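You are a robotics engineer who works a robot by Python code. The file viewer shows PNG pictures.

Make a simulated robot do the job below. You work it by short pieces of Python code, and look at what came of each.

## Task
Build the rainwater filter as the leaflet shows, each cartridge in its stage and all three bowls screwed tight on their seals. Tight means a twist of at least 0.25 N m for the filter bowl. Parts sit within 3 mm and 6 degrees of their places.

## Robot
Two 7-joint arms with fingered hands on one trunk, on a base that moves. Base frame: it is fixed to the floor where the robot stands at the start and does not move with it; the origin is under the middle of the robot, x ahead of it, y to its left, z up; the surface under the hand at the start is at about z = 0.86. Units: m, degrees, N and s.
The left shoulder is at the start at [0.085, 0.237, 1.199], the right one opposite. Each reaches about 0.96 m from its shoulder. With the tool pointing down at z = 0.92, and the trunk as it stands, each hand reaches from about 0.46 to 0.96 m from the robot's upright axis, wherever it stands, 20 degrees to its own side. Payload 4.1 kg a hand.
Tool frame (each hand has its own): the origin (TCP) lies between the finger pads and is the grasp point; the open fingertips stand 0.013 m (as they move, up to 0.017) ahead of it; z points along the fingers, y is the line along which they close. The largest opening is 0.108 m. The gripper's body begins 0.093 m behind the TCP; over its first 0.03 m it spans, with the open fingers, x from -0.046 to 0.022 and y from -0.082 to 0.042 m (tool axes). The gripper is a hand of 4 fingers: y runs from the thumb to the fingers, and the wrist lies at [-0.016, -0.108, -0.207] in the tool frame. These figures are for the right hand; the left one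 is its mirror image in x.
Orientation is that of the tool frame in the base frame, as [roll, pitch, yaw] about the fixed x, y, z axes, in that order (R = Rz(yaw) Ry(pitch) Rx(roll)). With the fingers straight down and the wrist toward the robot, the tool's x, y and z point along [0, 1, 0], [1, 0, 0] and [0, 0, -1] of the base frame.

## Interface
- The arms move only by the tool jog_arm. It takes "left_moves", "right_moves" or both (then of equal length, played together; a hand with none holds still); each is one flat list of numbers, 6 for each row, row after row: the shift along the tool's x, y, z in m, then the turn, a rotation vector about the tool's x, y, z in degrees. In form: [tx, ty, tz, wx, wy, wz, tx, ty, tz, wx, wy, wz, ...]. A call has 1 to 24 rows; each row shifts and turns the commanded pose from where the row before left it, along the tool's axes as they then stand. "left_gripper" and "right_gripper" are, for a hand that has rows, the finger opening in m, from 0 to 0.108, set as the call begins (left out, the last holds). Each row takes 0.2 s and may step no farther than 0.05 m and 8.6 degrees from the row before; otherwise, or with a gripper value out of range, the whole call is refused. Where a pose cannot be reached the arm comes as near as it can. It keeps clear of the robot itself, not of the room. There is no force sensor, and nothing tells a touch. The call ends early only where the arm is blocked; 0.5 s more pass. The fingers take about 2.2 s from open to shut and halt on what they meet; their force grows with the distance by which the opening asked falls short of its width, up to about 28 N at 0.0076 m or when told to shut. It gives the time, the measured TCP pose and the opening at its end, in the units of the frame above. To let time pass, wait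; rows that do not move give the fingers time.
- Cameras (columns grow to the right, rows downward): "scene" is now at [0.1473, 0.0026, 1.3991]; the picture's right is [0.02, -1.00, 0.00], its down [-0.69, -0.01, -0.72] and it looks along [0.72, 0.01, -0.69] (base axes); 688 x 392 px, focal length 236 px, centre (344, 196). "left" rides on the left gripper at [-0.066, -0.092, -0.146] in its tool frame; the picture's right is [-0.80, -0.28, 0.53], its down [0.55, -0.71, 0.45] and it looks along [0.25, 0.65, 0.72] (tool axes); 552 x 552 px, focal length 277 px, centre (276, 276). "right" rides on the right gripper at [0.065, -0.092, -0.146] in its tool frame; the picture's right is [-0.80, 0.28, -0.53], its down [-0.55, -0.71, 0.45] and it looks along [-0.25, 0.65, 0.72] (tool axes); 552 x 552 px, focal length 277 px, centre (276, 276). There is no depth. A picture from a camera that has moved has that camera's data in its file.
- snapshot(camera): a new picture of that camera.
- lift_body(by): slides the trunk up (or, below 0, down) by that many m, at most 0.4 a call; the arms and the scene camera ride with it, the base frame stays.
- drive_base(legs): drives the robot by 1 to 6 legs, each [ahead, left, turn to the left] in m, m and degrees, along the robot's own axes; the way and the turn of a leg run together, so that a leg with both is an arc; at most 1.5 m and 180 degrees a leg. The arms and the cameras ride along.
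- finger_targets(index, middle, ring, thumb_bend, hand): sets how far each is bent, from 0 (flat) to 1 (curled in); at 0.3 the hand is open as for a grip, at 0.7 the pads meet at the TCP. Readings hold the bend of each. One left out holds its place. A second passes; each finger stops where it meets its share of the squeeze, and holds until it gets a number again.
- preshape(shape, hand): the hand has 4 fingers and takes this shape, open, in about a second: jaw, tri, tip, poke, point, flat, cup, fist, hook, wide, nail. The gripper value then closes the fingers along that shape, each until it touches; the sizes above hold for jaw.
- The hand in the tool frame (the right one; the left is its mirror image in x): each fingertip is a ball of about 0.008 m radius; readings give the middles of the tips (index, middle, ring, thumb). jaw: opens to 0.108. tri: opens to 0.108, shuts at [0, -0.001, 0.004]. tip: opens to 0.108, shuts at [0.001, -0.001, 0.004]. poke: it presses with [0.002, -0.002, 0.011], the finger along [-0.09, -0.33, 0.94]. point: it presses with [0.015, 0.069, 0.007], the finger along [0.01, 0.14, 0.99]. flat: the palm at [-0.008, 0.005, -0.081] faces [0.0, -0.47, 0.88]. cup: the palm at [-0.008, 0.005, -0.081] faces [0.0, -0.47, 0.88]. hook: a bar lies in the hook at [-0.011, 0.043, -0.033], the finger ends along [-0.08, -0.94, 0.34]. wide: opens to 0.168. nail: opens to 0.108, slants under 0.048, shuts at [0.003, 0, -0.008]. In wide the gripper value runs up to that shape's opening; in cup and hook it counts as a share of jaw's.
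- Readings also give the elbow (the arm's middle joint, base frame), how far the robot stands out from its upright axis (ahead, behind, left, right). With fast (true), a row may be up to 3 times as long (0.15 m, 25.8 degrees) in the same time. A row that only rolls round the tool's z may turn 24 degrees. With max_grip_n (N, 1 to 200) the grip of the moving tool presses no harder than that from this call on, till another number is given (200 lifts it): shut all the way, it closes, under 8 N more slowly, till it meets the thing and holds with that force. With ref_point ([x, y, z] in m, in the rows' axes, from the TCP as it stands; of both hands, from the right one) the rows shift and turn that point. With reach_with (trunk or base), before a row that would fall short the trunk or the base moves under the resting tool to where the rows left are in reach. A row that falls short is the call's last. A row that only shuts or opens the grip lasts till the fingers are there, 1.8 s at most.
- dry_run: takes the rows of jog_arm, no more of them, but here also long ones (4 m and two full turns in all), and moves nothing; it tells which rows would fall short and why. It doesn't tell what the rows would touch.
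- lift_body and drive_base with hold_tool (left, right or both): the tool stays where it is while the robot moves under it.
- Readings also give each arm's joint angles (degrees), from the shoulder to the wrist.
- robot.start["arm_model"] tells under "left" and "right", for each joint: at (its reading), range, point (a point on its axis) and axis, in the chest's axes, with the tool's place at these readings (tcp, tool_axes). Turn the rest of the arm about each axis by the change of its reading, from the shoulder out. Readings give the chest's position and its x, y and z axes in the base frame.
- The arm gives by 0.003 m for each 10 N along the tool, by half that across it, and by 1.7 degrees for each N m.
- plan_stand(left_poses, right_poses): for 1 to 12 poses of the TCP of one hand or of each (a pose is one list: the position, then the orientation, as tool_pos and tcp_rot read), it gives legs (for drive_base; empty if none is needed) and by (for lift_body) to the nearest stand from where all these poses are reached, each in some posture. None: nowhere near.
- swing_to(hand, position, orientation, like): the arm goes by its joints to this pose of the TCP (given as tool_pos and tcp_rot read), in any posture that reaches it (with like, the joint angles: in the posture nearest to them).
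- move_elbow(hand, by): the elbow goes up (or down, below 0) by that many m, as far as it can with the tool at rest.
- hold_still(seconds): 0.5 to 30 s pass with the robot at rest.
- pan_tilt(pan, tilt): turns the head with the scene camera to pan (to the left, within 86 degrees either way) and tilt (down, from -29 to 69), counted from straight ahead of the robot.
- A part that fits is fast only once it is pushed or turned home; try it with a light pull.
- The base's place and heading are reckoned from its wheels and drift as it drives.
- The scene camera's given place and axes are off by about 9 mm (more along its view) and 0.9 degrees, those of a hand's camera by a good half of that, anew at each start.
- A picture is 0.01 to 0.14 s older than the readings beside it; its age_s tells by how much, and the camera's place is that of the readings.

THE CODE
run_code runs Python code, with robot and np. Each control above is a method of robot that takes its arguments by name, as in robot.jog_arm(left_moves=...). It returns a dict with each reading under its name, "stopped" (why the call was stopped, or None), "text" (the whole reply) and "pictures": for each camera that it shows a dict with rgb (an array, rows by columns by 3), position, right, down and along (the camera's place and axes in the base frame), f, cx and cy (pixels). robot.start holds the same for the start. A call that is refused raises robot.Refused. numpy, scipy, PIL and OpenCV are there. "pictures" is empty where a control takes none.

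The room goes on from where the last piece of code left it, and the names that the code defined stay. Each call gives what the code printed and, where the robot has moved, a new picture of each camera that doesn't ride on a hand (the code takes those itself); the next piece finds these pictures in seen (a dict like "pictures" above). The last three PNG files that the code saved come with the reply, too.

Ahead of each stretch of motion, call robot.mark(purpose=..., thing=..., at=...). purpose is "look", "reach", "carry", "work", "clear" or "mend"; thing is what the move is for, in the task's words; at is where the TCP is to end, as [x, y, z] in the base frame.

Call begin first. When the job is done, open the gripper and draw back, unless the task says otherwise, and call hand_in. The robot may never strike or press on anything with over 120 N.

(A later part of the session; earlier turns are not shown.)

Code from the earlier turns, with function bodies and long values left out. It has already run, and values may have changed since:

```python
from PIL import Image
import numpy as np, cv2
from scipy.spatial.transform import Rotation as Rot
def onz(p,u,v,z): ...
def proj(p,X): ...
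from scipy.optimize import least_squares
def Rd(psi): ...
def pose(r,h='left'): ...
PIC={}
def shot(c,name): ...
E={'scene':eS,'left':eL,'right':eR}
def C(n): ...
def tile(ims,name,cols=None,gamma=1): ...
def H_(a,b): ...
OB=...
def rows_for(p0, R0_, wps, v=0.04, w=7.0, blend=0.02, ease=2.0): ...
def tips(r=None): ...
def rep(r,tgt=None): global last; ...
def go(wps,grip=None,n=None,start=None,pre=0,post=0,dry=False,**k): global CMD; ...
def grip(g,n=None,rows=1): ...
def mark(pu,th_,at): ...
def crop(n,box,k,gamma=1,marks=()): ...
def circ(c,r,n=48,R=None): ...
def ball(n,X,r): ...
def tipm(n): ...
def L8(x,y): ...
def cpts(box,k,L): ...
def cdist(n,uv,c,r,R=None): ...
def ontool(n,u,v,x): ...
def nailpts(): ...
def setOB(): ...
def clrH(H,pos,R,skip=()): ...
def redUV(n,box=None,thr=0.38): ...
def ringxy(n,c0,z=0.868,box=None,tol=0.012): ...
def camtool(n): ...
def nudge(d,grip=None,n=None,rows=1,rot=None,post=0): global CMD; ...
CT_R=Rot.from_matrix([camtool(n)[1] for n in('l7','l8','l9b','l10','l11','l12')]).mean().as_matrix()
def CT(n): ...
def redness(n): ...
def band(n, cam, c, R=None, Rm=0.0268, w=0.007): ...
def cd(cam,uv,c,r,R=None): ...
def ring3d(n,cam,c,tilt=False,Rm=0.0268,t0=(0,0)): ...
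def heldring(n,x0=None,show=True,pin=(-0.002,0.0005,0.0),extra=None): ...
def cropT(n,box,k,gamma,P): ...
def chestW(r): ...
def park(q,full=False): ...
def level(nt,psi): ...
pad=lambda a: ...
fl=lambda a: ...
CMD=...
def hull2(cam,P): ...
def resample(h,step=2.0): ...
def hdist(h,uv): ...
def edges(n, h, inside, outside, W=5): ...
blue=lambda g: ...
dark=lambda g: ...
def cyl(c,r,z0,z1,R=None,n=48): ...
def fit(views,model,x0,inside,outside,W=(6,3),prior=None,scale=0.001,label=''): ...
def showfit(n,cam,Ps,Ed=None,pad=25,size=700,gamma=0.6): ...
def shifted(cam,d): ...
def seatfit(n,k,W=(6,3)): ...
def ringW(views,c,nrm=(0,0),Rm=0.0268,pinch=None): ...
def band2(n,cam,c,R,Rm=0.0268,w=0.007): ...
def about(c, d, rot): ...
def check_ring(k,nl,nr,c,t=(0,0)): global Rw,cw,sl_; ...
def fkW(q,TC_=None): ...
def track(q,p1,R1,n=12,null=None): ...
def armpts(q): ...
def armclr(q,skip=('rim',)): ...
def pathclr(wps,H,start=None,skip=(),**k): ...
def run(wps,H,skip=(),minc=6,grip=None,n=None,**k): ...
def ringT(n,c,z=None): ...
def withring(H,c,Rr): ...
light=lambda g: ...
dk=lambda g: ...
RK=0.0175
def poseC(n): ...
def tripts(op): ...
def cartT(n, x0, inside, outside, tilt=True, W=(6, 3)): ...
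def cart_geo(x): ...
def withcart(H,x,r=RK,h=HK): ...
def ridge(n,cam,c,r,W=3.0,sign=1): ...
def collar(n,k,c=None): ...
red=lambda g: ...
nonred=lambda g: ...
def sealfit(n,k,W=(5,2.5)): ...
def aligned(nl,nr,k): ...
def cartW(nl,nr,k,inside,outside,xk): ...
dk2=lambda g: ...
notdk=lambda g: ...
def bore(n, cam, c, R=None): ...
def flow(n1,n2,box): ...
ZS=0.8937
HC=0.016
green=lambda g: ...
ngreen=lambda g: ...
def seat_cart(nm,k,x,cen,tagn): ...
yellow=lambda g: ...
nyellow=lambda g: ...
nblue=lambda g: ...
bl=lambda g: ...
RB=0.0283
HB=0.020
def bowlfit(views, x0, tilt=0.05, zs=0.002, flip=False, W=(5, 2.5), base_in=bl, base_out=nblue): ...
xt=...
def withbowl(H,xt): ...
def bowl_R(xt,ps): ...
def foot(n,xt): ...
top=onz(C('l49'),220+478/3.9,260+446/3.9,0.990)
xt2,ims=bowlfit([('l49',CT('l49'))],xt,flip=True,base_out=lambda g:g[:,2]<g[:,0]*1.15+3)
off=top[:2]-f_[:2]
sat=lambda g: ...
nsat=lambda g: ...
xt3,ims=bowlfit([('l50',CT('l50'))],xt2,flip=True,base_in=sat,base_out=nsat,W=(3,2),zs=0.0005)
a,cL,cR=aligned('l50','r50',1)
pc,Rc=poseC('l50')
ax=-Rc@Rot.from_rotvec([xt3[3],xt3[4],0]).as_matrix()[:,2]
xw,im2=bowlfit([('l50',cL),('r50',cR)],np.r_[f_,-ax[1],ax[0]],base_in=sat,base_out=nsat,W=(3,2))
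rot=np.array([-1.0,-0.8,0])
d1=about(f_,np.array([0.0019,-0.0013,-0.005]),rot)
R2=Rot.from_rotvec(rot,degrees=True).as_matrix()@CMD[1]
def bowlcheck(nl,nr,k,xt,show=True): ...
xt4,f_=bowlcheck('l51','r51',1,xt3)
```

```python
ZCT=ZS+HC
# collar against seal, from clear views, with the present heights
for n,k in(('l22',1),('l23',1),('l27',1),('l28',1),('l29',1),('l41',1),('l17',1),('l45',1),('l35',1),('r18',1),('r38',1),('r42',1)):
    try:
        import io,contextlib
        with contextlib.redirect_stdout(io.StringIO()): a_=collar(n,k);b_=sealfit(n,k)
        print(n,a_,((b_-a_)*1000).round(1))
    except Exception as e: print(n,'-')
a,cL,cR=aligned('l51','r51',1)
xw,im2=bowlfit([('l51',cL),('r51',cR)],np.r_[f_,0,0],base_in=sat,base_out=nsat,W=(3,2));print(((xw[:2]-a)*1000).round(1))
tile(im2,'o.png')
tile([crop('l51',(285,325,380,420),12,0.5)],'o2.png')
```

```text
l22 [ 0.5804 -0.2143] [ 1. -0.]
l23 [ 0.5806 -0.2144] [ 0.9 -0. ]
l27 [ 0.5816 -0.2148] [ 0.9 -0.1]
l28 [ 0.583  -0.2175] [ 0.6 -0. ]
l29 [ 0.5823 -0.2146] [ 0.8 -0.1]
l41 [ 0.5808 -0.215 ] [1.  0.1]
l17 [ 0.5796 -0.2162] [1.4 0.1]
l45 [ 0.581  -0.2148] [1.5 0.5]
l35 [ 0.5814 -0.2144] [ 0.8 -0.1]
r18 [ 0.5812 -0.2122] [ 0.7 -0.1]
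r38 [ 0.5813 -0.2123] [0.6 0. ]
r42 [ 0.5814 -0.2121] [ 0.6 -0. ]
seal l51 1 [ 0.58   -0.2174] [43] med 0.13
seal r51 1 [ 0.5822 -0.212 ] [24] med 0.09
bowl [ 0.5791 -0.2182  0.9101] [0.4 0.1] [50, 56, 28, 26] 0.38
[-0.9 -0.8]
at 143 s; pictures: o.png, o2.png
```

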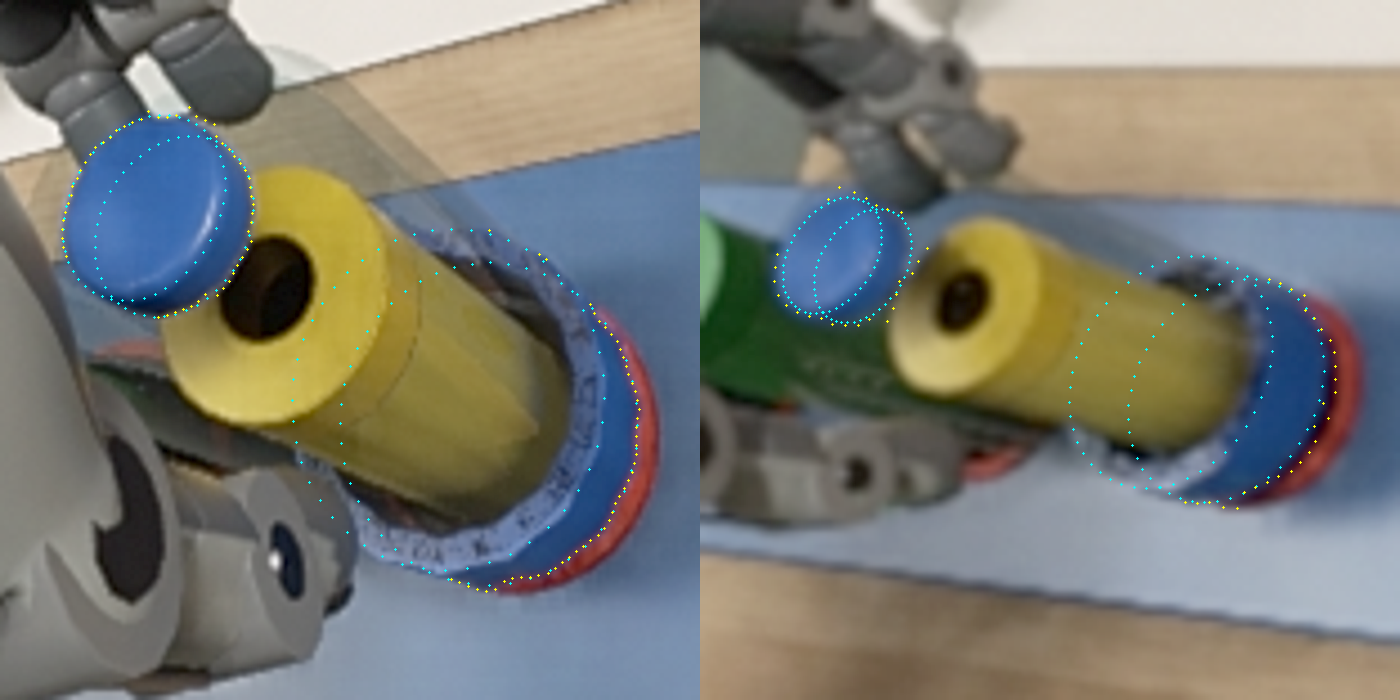

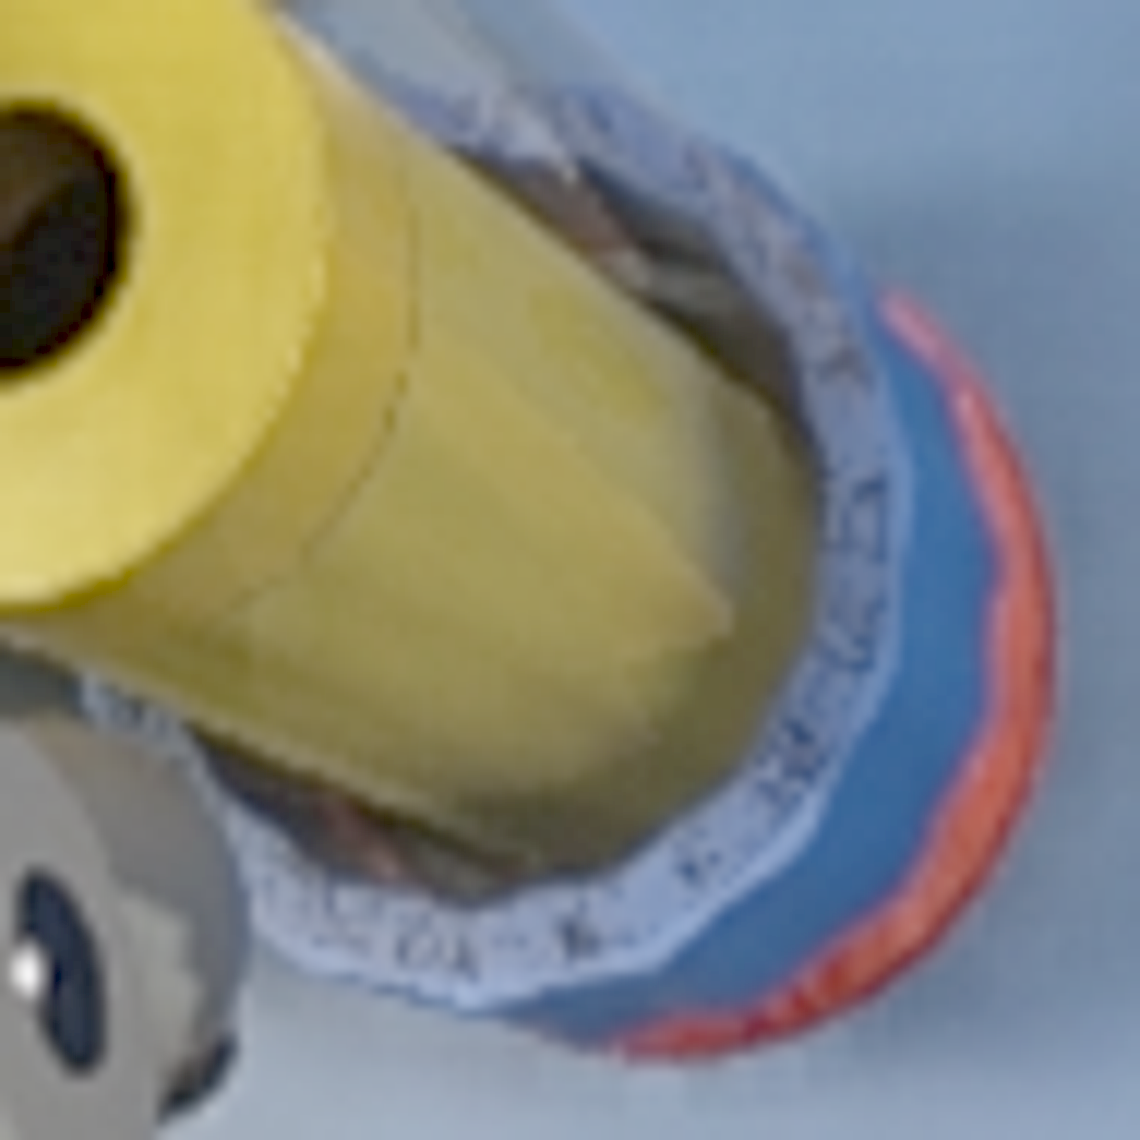

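```python
def turn(ang,xt,d=(0,0,0),grip=None,n=None,w=8.2,ease=1.5,post=0,pre=0):
    # turn about the upright through the bowl's axis (negative is clockwise), with a shift d spread over the way
    global CMD
    p,R=CMD;c=p+R@np.array(xt[:3]);N=max(2,int(abs(ang)/4));wps=[]
    for t in np.linspace(0,1,N+1)[1:]:
        Q=Rot.from_euler('z',ang*t,degrees=True).as_matrix();wps.append((c+Q@(p-c)+np.array(d)*min(1,t*(1 if abs(ang)<30 else 2)),Q@R))
    return go(wps,start=CMD,w=w,ease=ease,blend=0,grip=grip,n=n,post=post,pre=pre)
def manif(n0,n1): return [flow(n0,n1,b) for b in((195,268,240,355),)]
mark('work','filter bowl',CMD[0])
turn(-48,xt4,d=(0,0.0008,0.0015),w=6)
shot('left','l52');shot('right','r52');print(tips())
xt5,f_=bowlcheck('l52','r52',1,xt4);print(manif('r51','r52'),'cap',flow('r51','r52',(88,275,106,292)))
```

```text
t 145.4 stop None p [ 0.5863 -0.216   0.9963] rpy [179.7   1.1  64.5] grip 0.0471 q [86.1, 13.1, -91.3, 96.1, 43.1, -66.2, 89.9] elb [0.473 0.189 1.268] err [1.2 1.2 1.4] [ 0.37 -0.03  0.5 ]
[[-0.0101  0.0306  0.005 ]
 [ 0.0099  0.0292  0.0036]
 [ 0.0271 -0.0051 -0.0711]
 [ 0.0034 -0.0335  0.0025]]
bowl [-0.0004 -0.0058  0.0851] [0.5 1.6] [60, 68] 0.32
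foot [ 0.5815 -0.2148  0.91  ] by reading [ 0.5806 -0.2156  0.9112] tilt [ 0.5 -0.1]
[(array([0.12, 0.49]), 0.917)] cap (array([-0.32,  1.35]), 0.925)
at 145 s; pictures: scene, o.png
```

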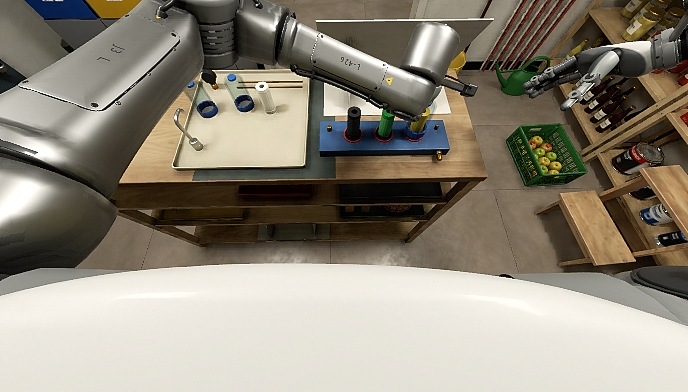

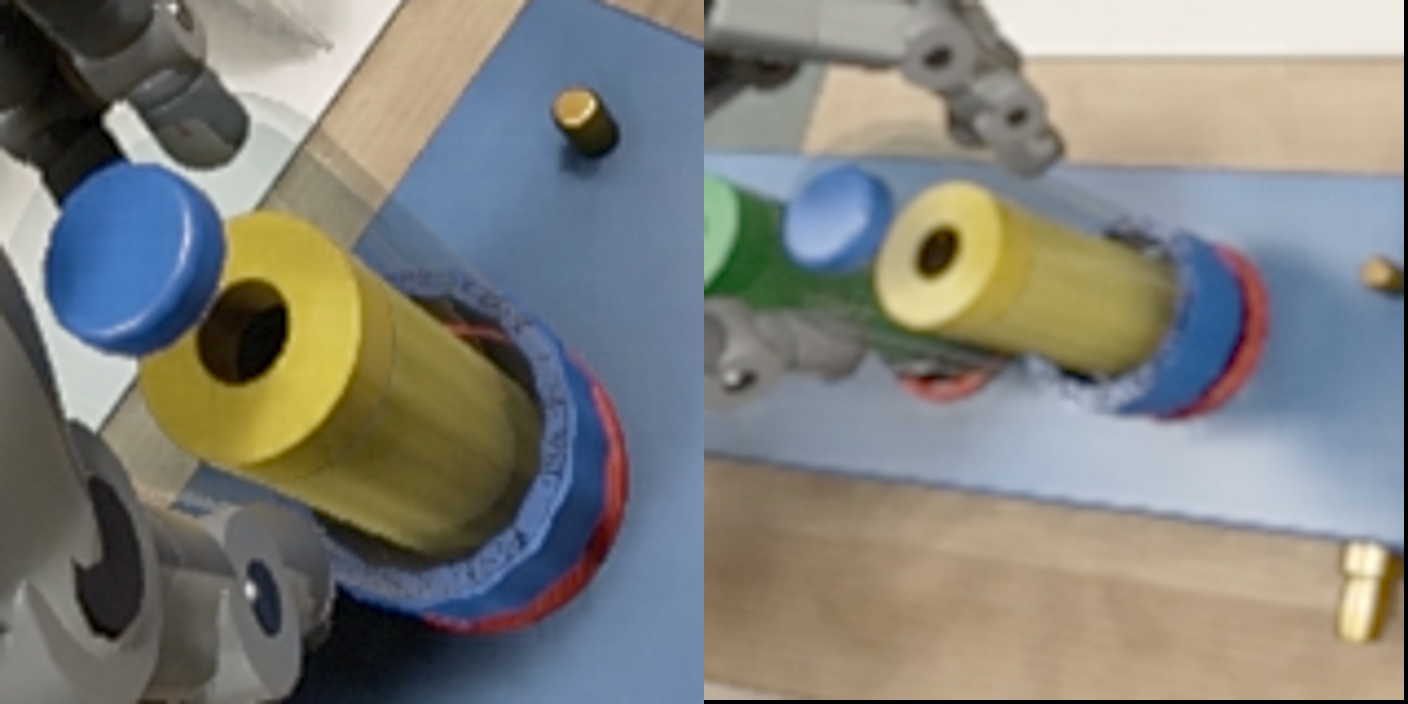

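```python
def quiet(f,*a,**k):
    with contextlib.redirect_stdout(io.StringIO()): return f(*a,**k)
SO={1:np.array([0.0008,0.0]),2:np.array([0.0006,-0.0004]),3:np.array([0.0012,0.0])}
def bowl2(nl,nr,k,f0):
    a,cL,cR=quiet(aligned,nl,nr,k);xw,im=quiet(bowlfit,[(nl,cL),(nr,cR)],np.r_[f0,0,0],base_in=sat,base_out=nsat,W=(3,2),zs=0.01)
    # right view alone, foot held on the axis: height only
    xr=fit([(nr,cR)],lambda x:cyl([x[0],a[1]-SO[k][1]],RB,x[1],x[1]+HB),[a[0]-SO[k][0],xw[2]],sat,nsat,W=(3,2),label='  right only (x,z)')[0]
    print(nl,'off collar mm',((xw[:2]-a+SO[k])*1000).round(2),'z',round(xw[2],4),'tilt',np.degrees(xw[3:]).round(2),'| right x',round((xr[0]-a[0]+SO[k][0])*1000,2),'z',round(xr[1],4));return xw,im
for nl,nr,z in(('l50','r50',0.9205),('l51','r51',0.910),('l52','r52',0.910)): xw,im=bowl2(nl,nr,1,np.r_[foot(nl,xt4)[:2],z])
tile([crop(n,(130,270,195,335),10,0.6) for n in('r51','r52')],'o.png')
```

```text
right only (x,z) [0.5772 0.9195] [30] med 0.18
l50 off collar mm [-1.72  1.05] z 0.9205 tilt [0.88 0.82] | right x -1.42 z 0.9195
  right only (x,z) [0.5795 0.9038] [30] med 0.36
l51 off collar mm [-0.08 -0.78] z 0.9101 tilt [0.41 0.07] | right x 0.28 z 0.9038
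  right only (x,z) [0.582  0.9035] [29] med 0.33
l52 off collar mm [-0.33 -0.35] z 0.9095 tilt [0.39 0.03] | right x 0.11 z 0.9035
at 145 s; pictures: o.png
```

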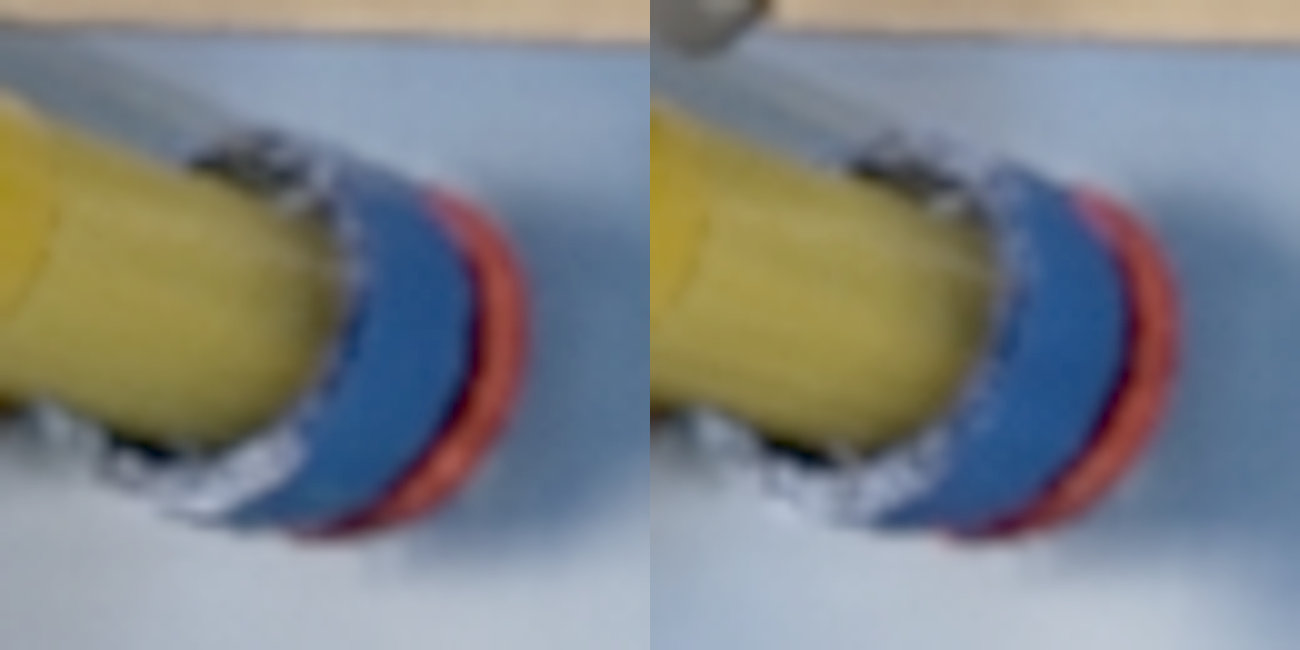

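```python
turn(-82,xt5,d=(-0.0005,-0.0005,-0.0012))
shot('left','l53');shot('right','r53');print(tips())
xt6,f_=bowlcheck('l53','r53',1,xt5);print(manif('r52','r53'))
xw,im=bowl2('l53','r53',1,f_)
```

```text
t 148.3 stop None p [ 0.585  -0.223   0.9938] rpy [179.4   1.2 -17.7] grip 0.0478 q [86.9, 11.4, -80.0, 72.5, 111.6, -51.3, -40.1] elb [0.468 0.172 1.277] err [5.3 0.5 0.1] [-0.24 -0.19  0.31]
[[-0.0085  0.0299  0.0038]
 [ 0.0106  0.0282  0.0038]
 [ 0.0271 -0.0051 -0.0711]
 [ 0.0036 -0.0365  0.0034]]
bowl [ 0.0001 -0.0066  0.0851] [0.8 1.1] [36, 43] 0.3
foot [ 0.5867 -0.2148  0.9095] by reading [ 0.5852 -0.217   0.9087] tilt [ 0.3 -0.1]
[(array([-0.4 ,  0.42]), 0.972)]
Traceback (most recent call last):
  File "code69", line 3, in aligned
    a=sealfit(nl,k);b=sealfit(nr,k);return a,C(nl),shifted(C(nr),a-b)
  File "code68", line 20, in sealfit
    return fit([(n,C(n))],lambda x:cyl(x,0.0288,ZS+0.0003,ZS+0.0027),seat[k],red,nonred,W=W,label='seal %s %d'%(n,k))[0]
           ~~~^^^^^^^^^^^^^^^^^^^^^^^^^^^^^^^^^^^^^^^^^^^^^^^^^^^^^^^^^^^^^^^^^^^^^^^^^^^^^^^^^^^^^^^^^^^^^^^^^^^^^^^
  File "code45", line 40, in fit
    s=least_squares(f,x,x_scale=scale,loss='cauchy',f_scale=0.5,diff_step=None);x=s.x
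  File "code45", line 39, in f
    return np.concatenate(r+([prior(x)] if prior else []))
           ~~~~~~~~~~~~~~^^^^^^^^^^^^^^^^^^^^^^^^^^^^^^^^^
ValueError: need at least one array to concatenate
at 148 s; pictures: scene, o.png
```

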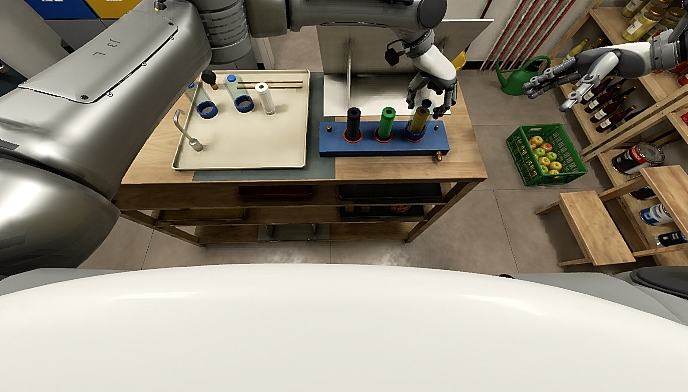

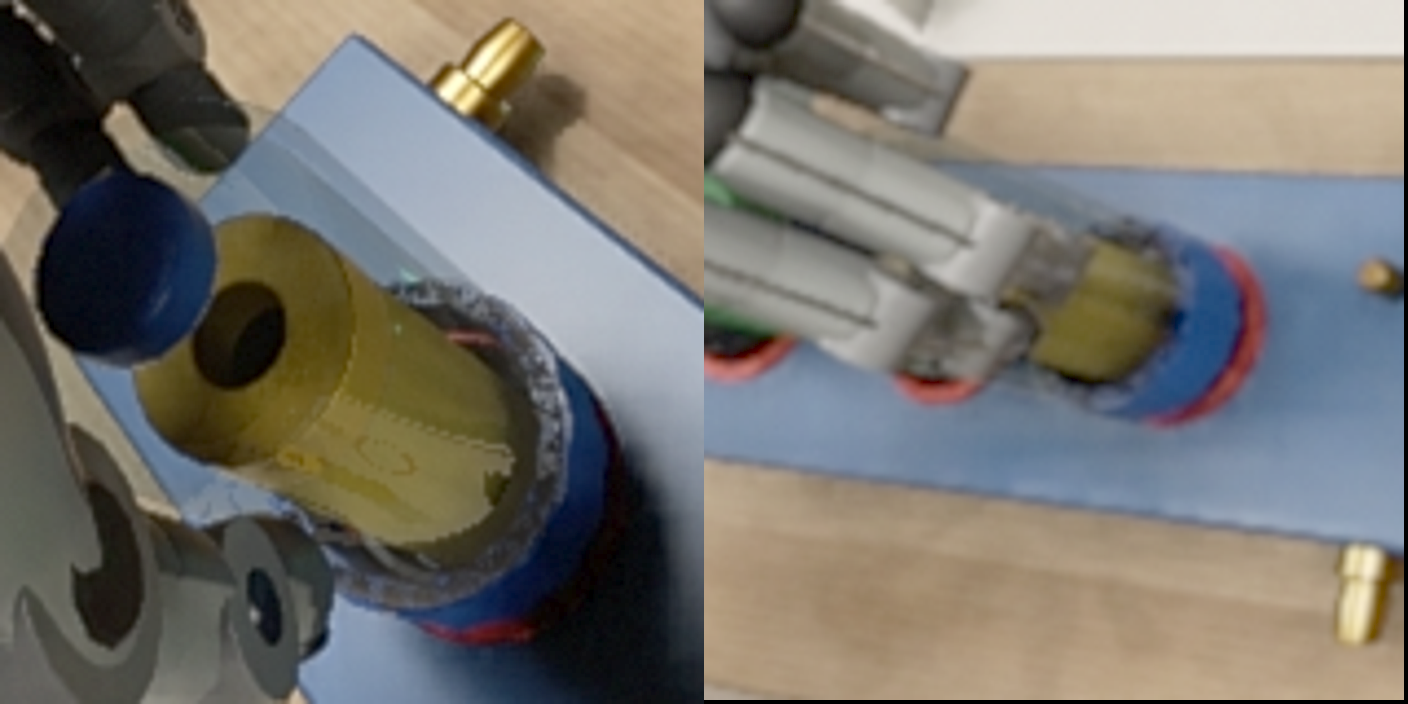

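```python
def grad(n):
    g=cv2.cvtColor(PIC[n]['rgb'],cv2.COLOR_RGB2GRAY).astype(np.float32);g=np.log(g+10);return g-cv2.GaussianBlur(g,(0,0),4)
def flow2(n1,n2,box):
    a=grad(n1);b=grad(n2);M=np.eye(2,3,dtype=np.float32);M[:,2]=box[:2]
    cc,M=cv2.findTransformECC(a[box[1]:box[3],box[0]:box[2]],b,M,cv2.MOTION_TRANSLATION,(3,100,1e-5),None,1);return (M[:,2]-box[:2]).round(2),round(cc,2)
def mcheck(n0,n1):
    for nm,b in dict(leafcorner=(262,238,290,260),leafL=(74,238,100,260),tablec=(310,135,335,160),barb=(190,350,215,375),mcorner=(218,268,245,292),mc2=(208,338,235,358),mleft=(20,312,45,336)).items():
        try: print('  ',nm,*flow2(n0,n1,b),end=';')
        except Exception as e: print('  ',nm,'-',end=';')
    print()
for n in('r46','r51','r52','r53'): print(n);mcheck('r18',n)
obs=[('l51',xt4),('l52',xt5),('l53',xt6)]
def f(x): return np.concatenate([(0.5*(foot(n,t)+PIC[n]['pose'][0]+PIC[n]['pose'][1]@t[:3])+PIC[n]['pose'][1]@[x[2],x[3],0])[:2]-x[:2] for n,t in obs])
s_=least_squares(f,[0.583,-0.218,0,0]);print(s_.x,s_.fun)
tile([crop('r46',(0,220,300,400),3,0.7),crop('r53',(0,220,300,400),3,0.7)],'o.png',1)
```

```text
r46
   leafcorner [-0.06 -0.12] 0.99;   leafL [-0.25  0.18] 0.99;   tablec [-0.2  -0.11] 0.99;   barb [-0.19  0.  ] 0.99;   mcorner [-0.25 -0.08] 0.99;   mc2 [-0.2  -0.15] 0.98;   mleft [ 0.09 -0.13] 0.98;
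r51
   leafcorner [ 0.06 -0.27] 0.98;   leafL -;   tablec [-0.11 -0.27] 1.0;   barb [-0.03 -0.28] 0.98;   mcorner [ 0.01 -0.11] 0.97;   mc2 [ 0.   -0.44] 0.98;   mleft [-0.12  0.03] 0.9;
r52
   leafcorner [ 0.04 -0.04] 1.0;   leafL [ 0.01 -2.45] 0.37;   tablec [-0.01  0.08] 1.0;   barb [ 0.2  -0.04] 0.98;   mcorner [0.14 0.22] 0.96;   mc2 [ 0.13 -0.08] 0.98;   mleft [-0.48  0.53] 0.65;
r53
   leafcorner [-0.12  0.22] 0.96;   leafL -;   tablec [-0.22 -0.15] 0.99;   barb [-0.34  0.49] 0.98;   mcorner [-0.3   0.42] 0.97;   mc2 [-0.34  0.48] 0.97;   mleft [-0.58  0.47] 0.97;
[ 0.5832 -0.2186 -0.0019  0.0034] [-0.     -0.0002  0.0001  0.0002 -0.0001 -0.    ]
at 148 s; pictures: o.png
```

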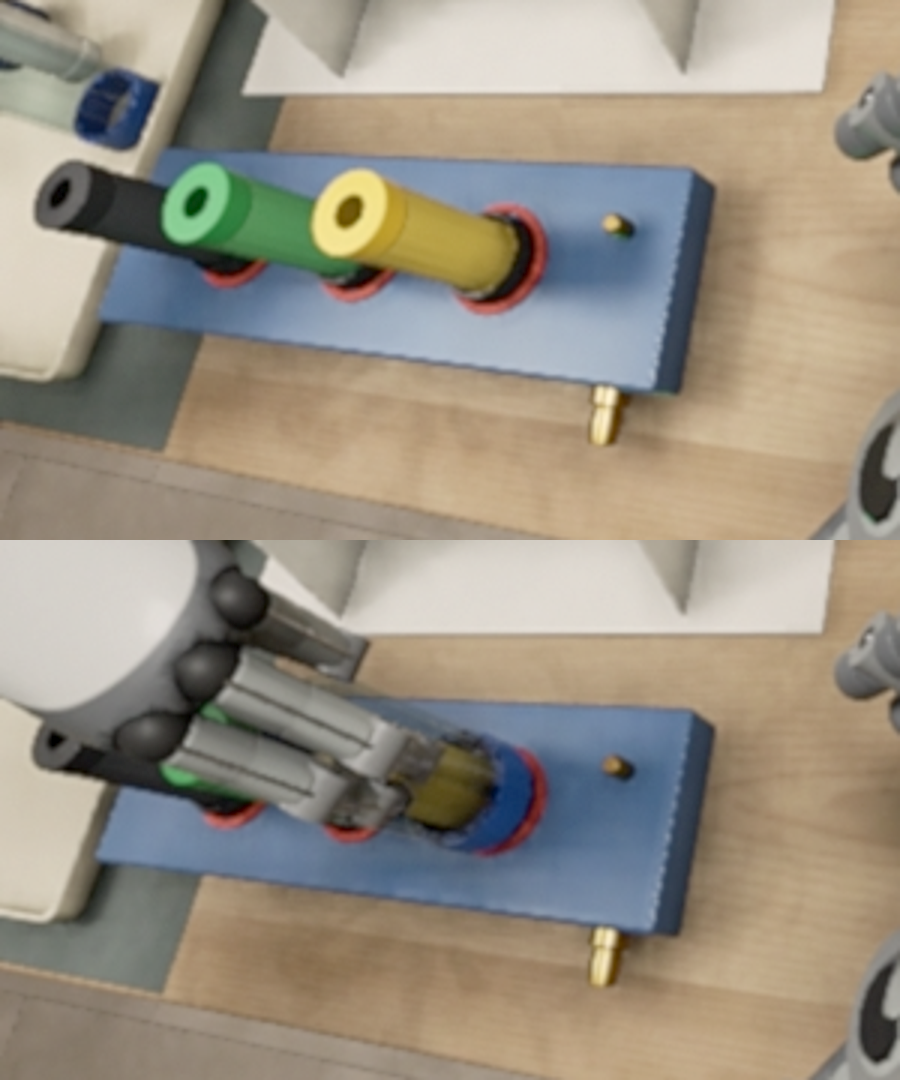

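```python
dT=np.array([-0.0019,0.0034,0]);E['left']=E['left'].copy();E['left'][3:]+=CT_R.T@dT
seat={1:np.array([0.5832,-0.2184]),2:np.array([0.5807,-0.1282]),3:np.array([0.578,-0.0392])}
for k in(1,2,3): OB['c%d'%k]=(*seat[k],RK,0.990)
GC=np.array([-0.001,-0.003,0.0])
def psi(R): return np.degrees(np.arctan2(R[1,1],R[0,1]))
def arc(k,ps1,z1,c=GC,w=8.3,ease=1.5,grip=None,n=None,pre=0,post=0,sett=0.25):
    # hand upright on the seat's axis, from the present heading to ps1; any start offset fades out early
    p0,R0_=CMD;ps0=psi(R0_);N=max(4,int(abs(ps1-ps0)/4));wps=[]
    e0=p0[:2]-(seat[k]-(Rd(ps0)@c)[:2]);r0=Rot.from_matrix(R0_@Rd(ps0).T).as_rotvec()
    for t in np.linspace(0,1,N+1)[1:]:
        f=max(0,1-t/sett);R=Rd(ps0+(ps1-ps0)*t);wps.append((np.r_[seat[k]-(R@c)[:2]+e0*f,p0[2]+(z1-p0[2])*t],Rot.from_rotvec(r0*f).as_matrix()@R))
    return go(wps,start=CMD,w=w,ease=ease,blend=0,grip=grip,n=n,pre=pre,post=post)
mark('work','filter bowl',CMD[0])
nudge(np.array([0.004,0,0.0005]),grip=0.071,post=2)
arc(1,38,0.993)
shot('left','l54');shot('right','r54')
xt7,f_=bowlcheck('l54','r54',1,np.array([-0.001,-0.003,0.085,0,0]))
try: xw,im=bowl2('l54','r54',1,f_)
except Exception as e: print(e)
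def capR(n,k):
    a=quiet(sealfit,n,k)-SO[k];x,Ed=quiet(fit,[(n,C(n))],lambda x:cyl([x[0],a[1]],0.0114,x[1]+0.1055,x[1]+0.1122),[a[0],0.908],lambda g:g[:,2]>g[:,0]*1.6+5,lambda g:g[:,2]<g[:,0]*1.3+3,W=(5,2.5));print(n,'cap says foot z',round(x[1],4),'dx',round((x[0]-a[0])*1000,1),len(Ed[0][1]))
for n in('r51','r52','r54'): capR(n,1)
```

```text
t 149.4 stop None p [ 0.584  -0.2234  0.9907] rpy [179.6   1.5 -17.8] grip 0.0677 q [86.4, 10.8, -79.6, 71.0, 112.1, -52.3, -41.3] elb [0.468 0.172 1.277] err [ 0.4  0.  -3.5] [0.05 0.04 0.2 ]
moved [-1.  -0.4 -3.1] tips [-0.0106  0.0399  0.0037  0.0049 -0.0445  0.0026]
t 153.9 stop None p [ 0.5846 -0.2136  0.9903] rpy [-179.8    0.1  128. ] grip 0.071 q [93.4, -4.6, -92.3, 75.7, 66.3, -97.5, 138.4] elb [0.436 0.067 1.284] err [-0.4  2.2 -2.7] [-0.2  0.1 -0. ]
bowl [-0.0028 -0.0041  0.0797] [-0.3  0.6] [51, 50] 0.38
foot [ 0.5816 -0.218   0.9098] by reading [ 0.583  -0.2186  0.9106] tilt [0.7 0.2]
  right only (x,z) [0.5815 0.9046] [28] med 0.53
l54 off collar mm [ 0.3  -1.17] z 0.9095 tilt [0.51 0.25] | right x 0.19 z 0.9046
r51 cap says foot z 0.9098 dx -0.3 27
r52 cap says foot z 0.9088 dx -0.5 25
r54 cap says foot z 0.9079 dx 1.0 24
at 154 s; pictures: scene, o.png
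```

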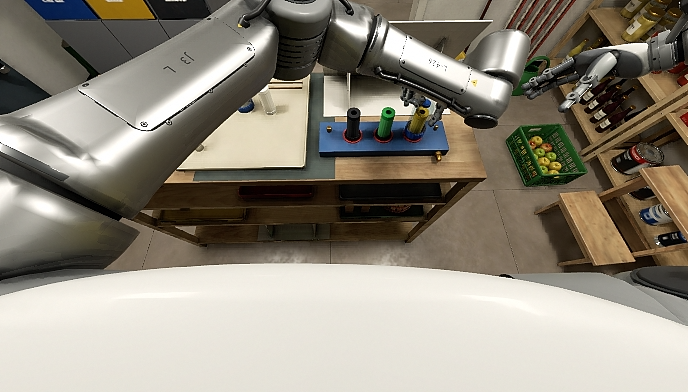

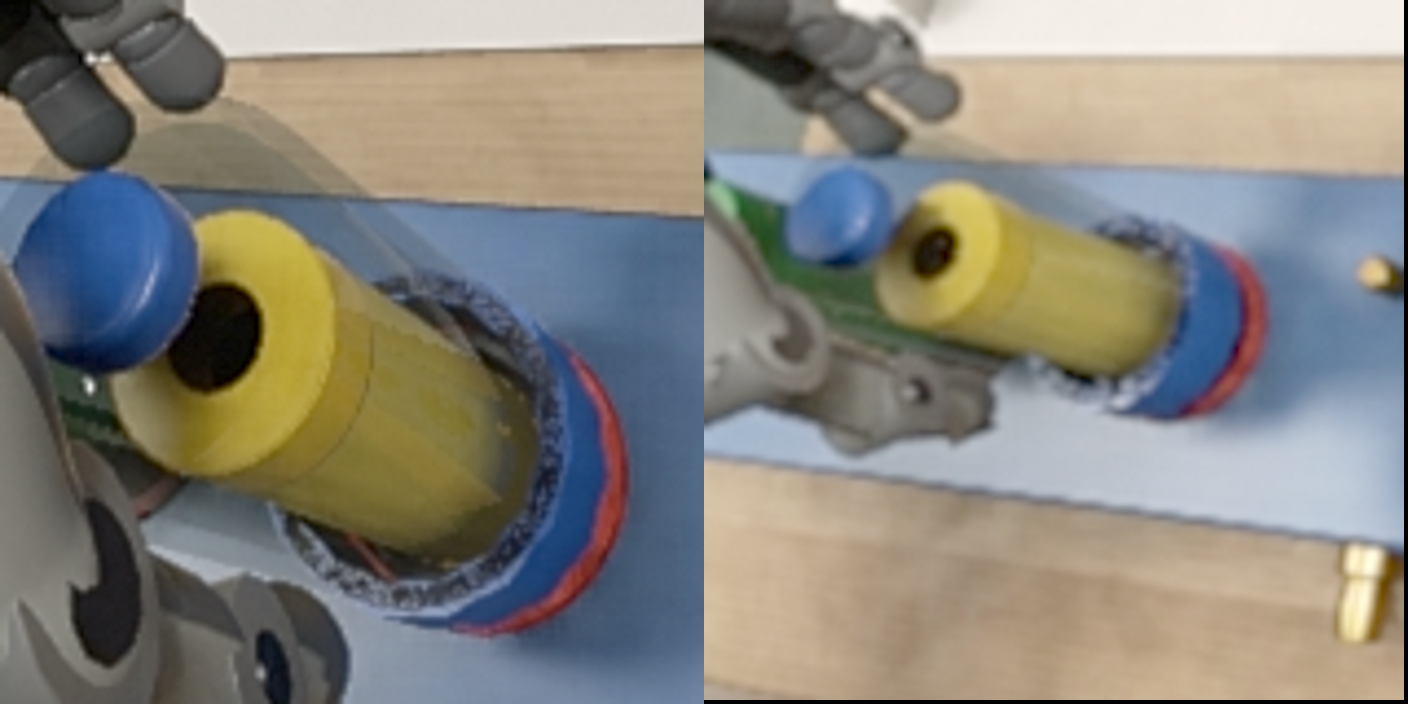

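```python
def polar(n,xt,h,r0=0.019,r1=0.033):
    cam=CT(n);Rb=Rot.from_rotvec([xt[3],xt[4],0]).as_matrix();t=np.radians(np.arange(0,360,0.5));r=np.linspace(r1,r0,90)
    P=np.stack([r[:,None]*np.cos(t),r[:,None]*np.sin(t),np.full((90,720),-h)],-1)@Rb.T+xt[:3];uv=proj(cam,P).astype(np.float32)-0.5
    return Image.fromarray(cv2.remap(PIC[n]['rgb'],uv[...,0],uv[...,1],cv2.INTER_CUBIC))
SN=[0]
def stroke(k,n,ps1=-110,dz=-0.002,w=8.3):
    SN[0]+=1;t='k%d'%SN[0]
    grip(0.0,n=n);shot('left',t+'a');shot('right',t+'ra');t0=tips()[[0,1,3]]
    arc(k,ps1,CMD[0][2]+dz,w=w);shot('left',t+'b');shot('right',t+'rb')
    print('tips moved mm',((tips()[[0,1,3]]-t0)*1000).round(1).tolist());mcheck('r18',t+'rb')
    tile([crop(t+x,(280,315,385,425),6.4,0.55) for x in'ab'],'o.png');return t
def back(k,ps=38,op=0.071,dz=0):
    SN[0]+=1;t='k%d'%SN[0]
    nudge(np.array([0,0,0.0]),grip=op,post=2) if False else None
    arc(k,ps,CMD[0][2]+dz,grip=op,pre=3);shot('left',t+'c');shot('right',t+'rc')
    try:
        xt,f_=quiet(bowlcheck,t+'c',t+'rc',k,np.array([-0.002,-0.003,XZ[0],0,0]),False);XZ[0]=xt[2];print('in tool',xt[:3],'foot',f_,'by reading',pose(last)[0][2]-xt[2])
        capR(t+'rc',k)
    except Exception as e: print(e)
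    return t
XZ=[0.080]
t=stroke(1,10)
```

```text
t 156.0 stop None p [ 0.5845 -0.2137  0.9905] rpy [-179.9    0.1  127.9] grip 0.0472 q [93.5, -4.6, -92.3, 75.7, 66.2, -97.5, 138.3] elb [0.436 0.067 1.284] err [-0.5  2.1 -2.5] [-0.14  0.02 -0.1 ]
[[-0.0092  0.0281  0.0041]
 [ 0.0099  0.0272  0.0036]
 [ 0.0268 -0.0074 -0.0668]
 [ 0.0033 -0.0376  0.0029]] [0.54, 0.56, 0.99, 0.51]
t 160.5 stop None p [ 0.5839 -0.2235  0.9894] rpy [180.   -0.4 -20.2] grip 0.0469 q [88.8, 11.1, -84.1, 71.7, 116.1, -48.7, -45.3] elb [0.47  0.169 1.294] err [ 0.8 -2.  -1.6] [-0.14 -0.38 -0.2 ]
tips moved mm [[-0.5, 1.1, -0.1], [-0.5, 0.4, 1.0], [0.4, -0.3, -0.5]]
   leafcorner [-0.2  -0.16] 0.94;   leafL -;   tablec [-0.58 -0.26] 0.98;   barb [-0.77  0.24] 0.98;   mcorner [-0.72  0.06] 0.98;   mc2 [-0.77  0.02] 0.96;   mleft [-0.82  0.15] 0.97;
at 160 s; pictures: scene, o.png
```

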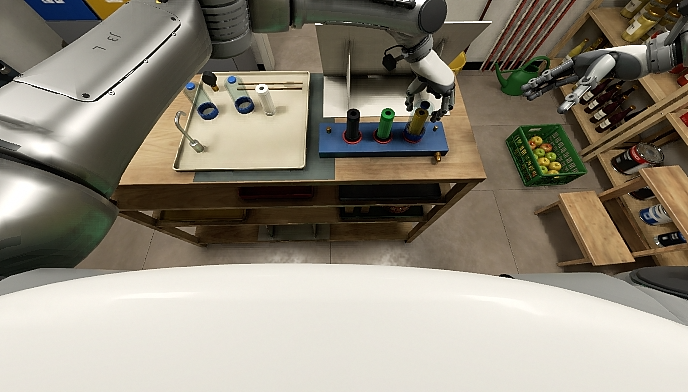

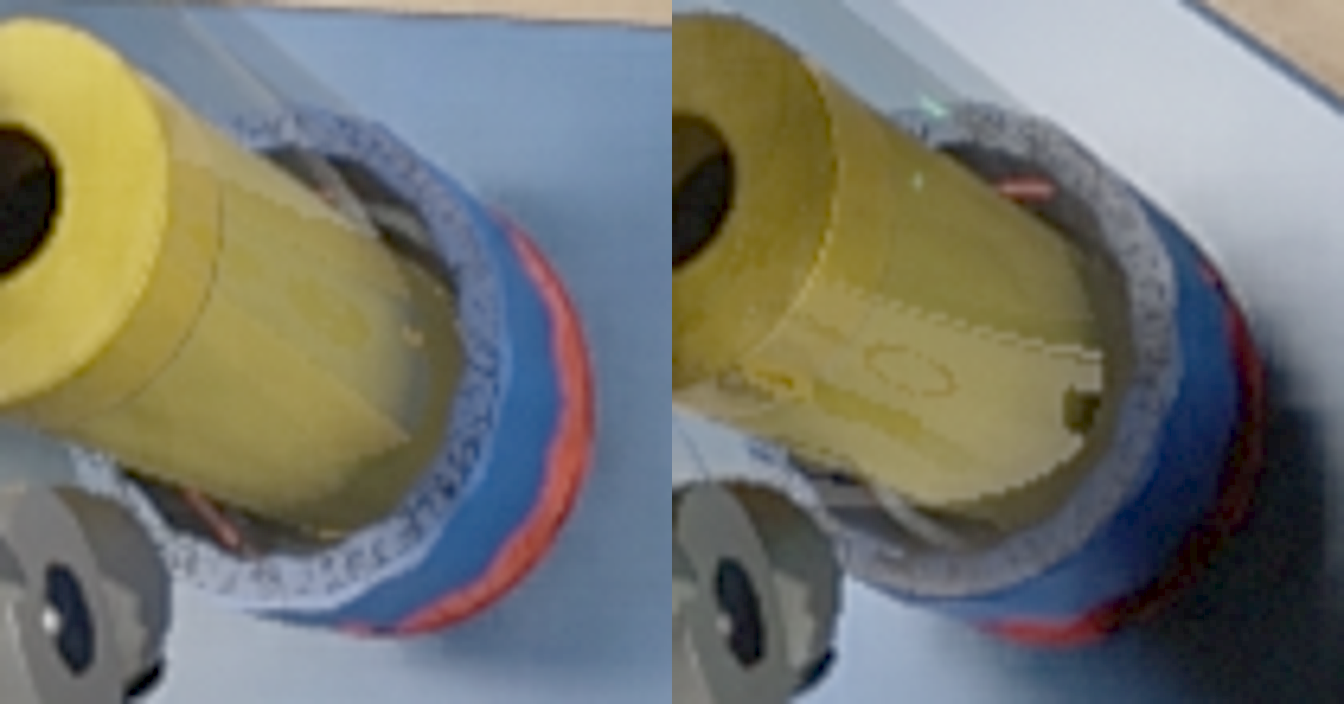

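```python
print(last['chest position'],last['robot x, y, heading'])
t=back(1)
tile([crop(t+'c',(230,270,390,430),4.4,0.7),crop(t+'rc',(70,240,210,380),5,0.55)],'o.png')
```

```text
[1.2561, 0.1906, 1.2983] [1.2647, 0.1859, 177.4]
t 166.4 stop None p [ 0.5844 -0.2153  0.9882] rpy [-179.8   -0.2  128.1] grip 0.0725 q [96.6, -4.4, -94.4, 76.0, 70.2, -95.3, 139.3] elb [0.438 0.057 1.295] err [-0.6  0.5 -2.8] [0.03 0.28 0.1 ]
in tool [-0.0022 -0.0031  0.08  ] foot [ 0.5818 -0.2184  0.9074] by reading 0.908230448296511
k2rc cap says foot z 0.907 dx 0.4 24
at 166 s; pictures: scene, o.png
```

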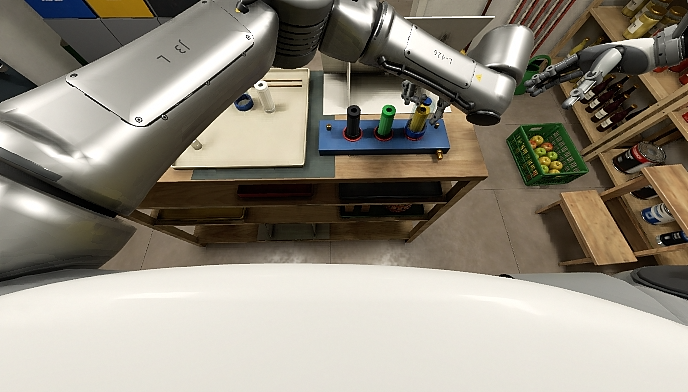

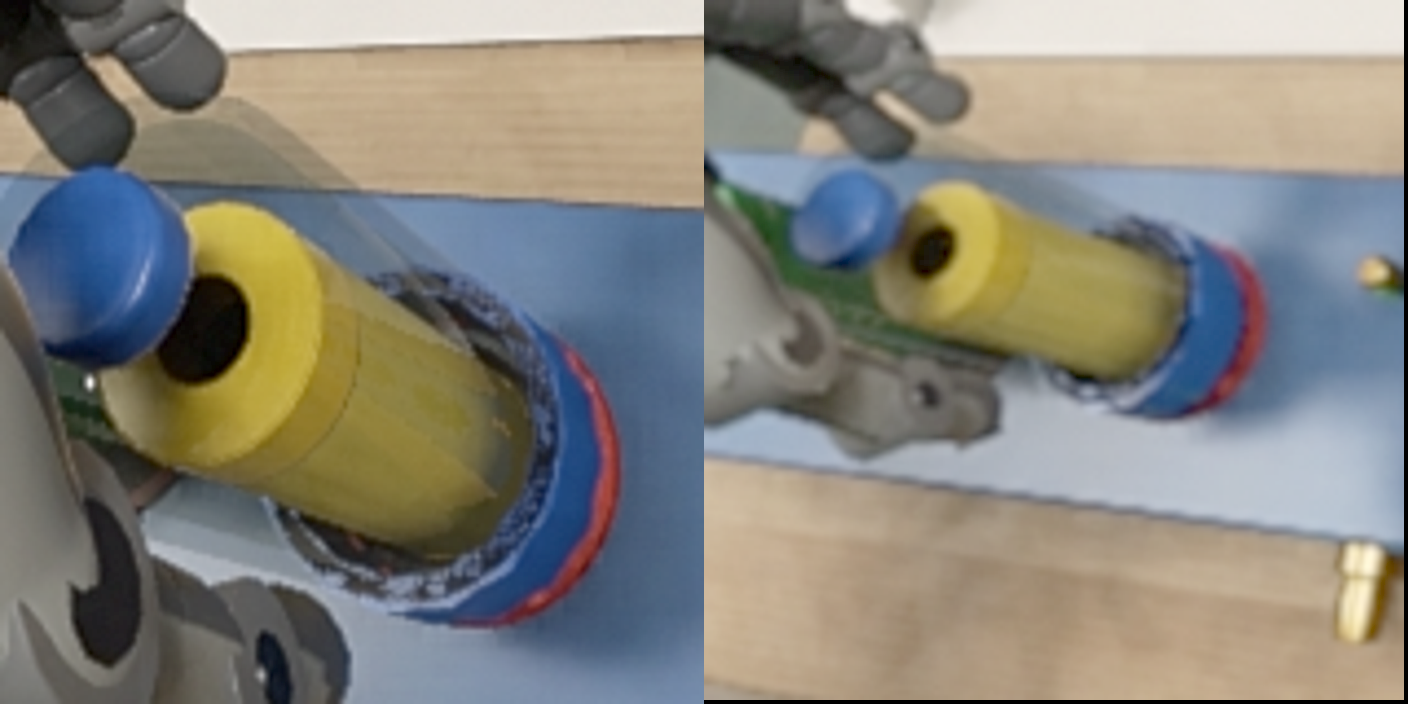

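```python
ta=stroke(1,10,dz=-0.0015)
t=back(1)
tile([crop(t+'c',(230,270,390,430),4.4,0.7),crop(t+'rc',(70,240,210,380),5,0.55)],'o2.png')
```

```text
t 168.1 stop None p [ 0.5843 -0.215   0.9877] rpy [-179.8   -0.3  128. ] grip 0.0484 q [96.6, -4.4, -94.4, 76.1, 70.2, -95.2, 139.2] elb [0.438 0.057 1.295] err [-0.7  0.7 -3.3] [0.11 0.34 0.  ]
[[-0.0097  0.0286  0.0035]
 [ 0.0099  0.0281  0.0038]
 [ 0.0273 -0.0062 -0.063 ]
 [ 0.004  -0.0367  0.0033]] [0.54, 0.55, 0.96, 0.52]
t 172.6 stop None p [ 0.5834 -0.2229  0.9875] rpy [179.9  -0.3 -19.7] grip 0.0465 q [89.2, 11.6, -83.9, 72.4, 116.1, -48.7, -44.3] elb [0.469 0.17  1.29 ] err [ 0.3 -1.3 -2. ] [-0.2  -0.25  0.3 ]
tips moved mm [[-0.7, 0.8, 0.7], [0.0, 0.1, 1.6], [-1.2, 0.2, 0.9]]
   leafcorner [-0.28  0.15] 0.95;   leafL -;   tablec [-0.58 -0.04] 0.98;   barb [-0.73  0.38] 0.98;   mcorner [-0.7  0.3] 0.98;   mc2 [-0.74  0.39] 0.97;   mleft [-0.75  0.35] 0.96;
t 178.8 stop None p [ 0.5834 -0.2153  0.9874] rpy [-179.9   -0.3  127.9] grip 0.0707 q [97.6, -4.6, -96.1, 76.0, 71.7, -93.8, 139.7] elb [0.435 0.058 1.3  ] err [-1.6  0.5 -2.1] [ 0.18  0.26 -0.1 ]
in tool [-0.004  -0.0036  0.0799] foot [ 0.5826 -0.2192  0.9076] by reading 0.9074764007932594
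k4rc cap says foot z 0.9049 dx 0.7 26
at 179 s; pictures: scene, o.png, o2.png
```

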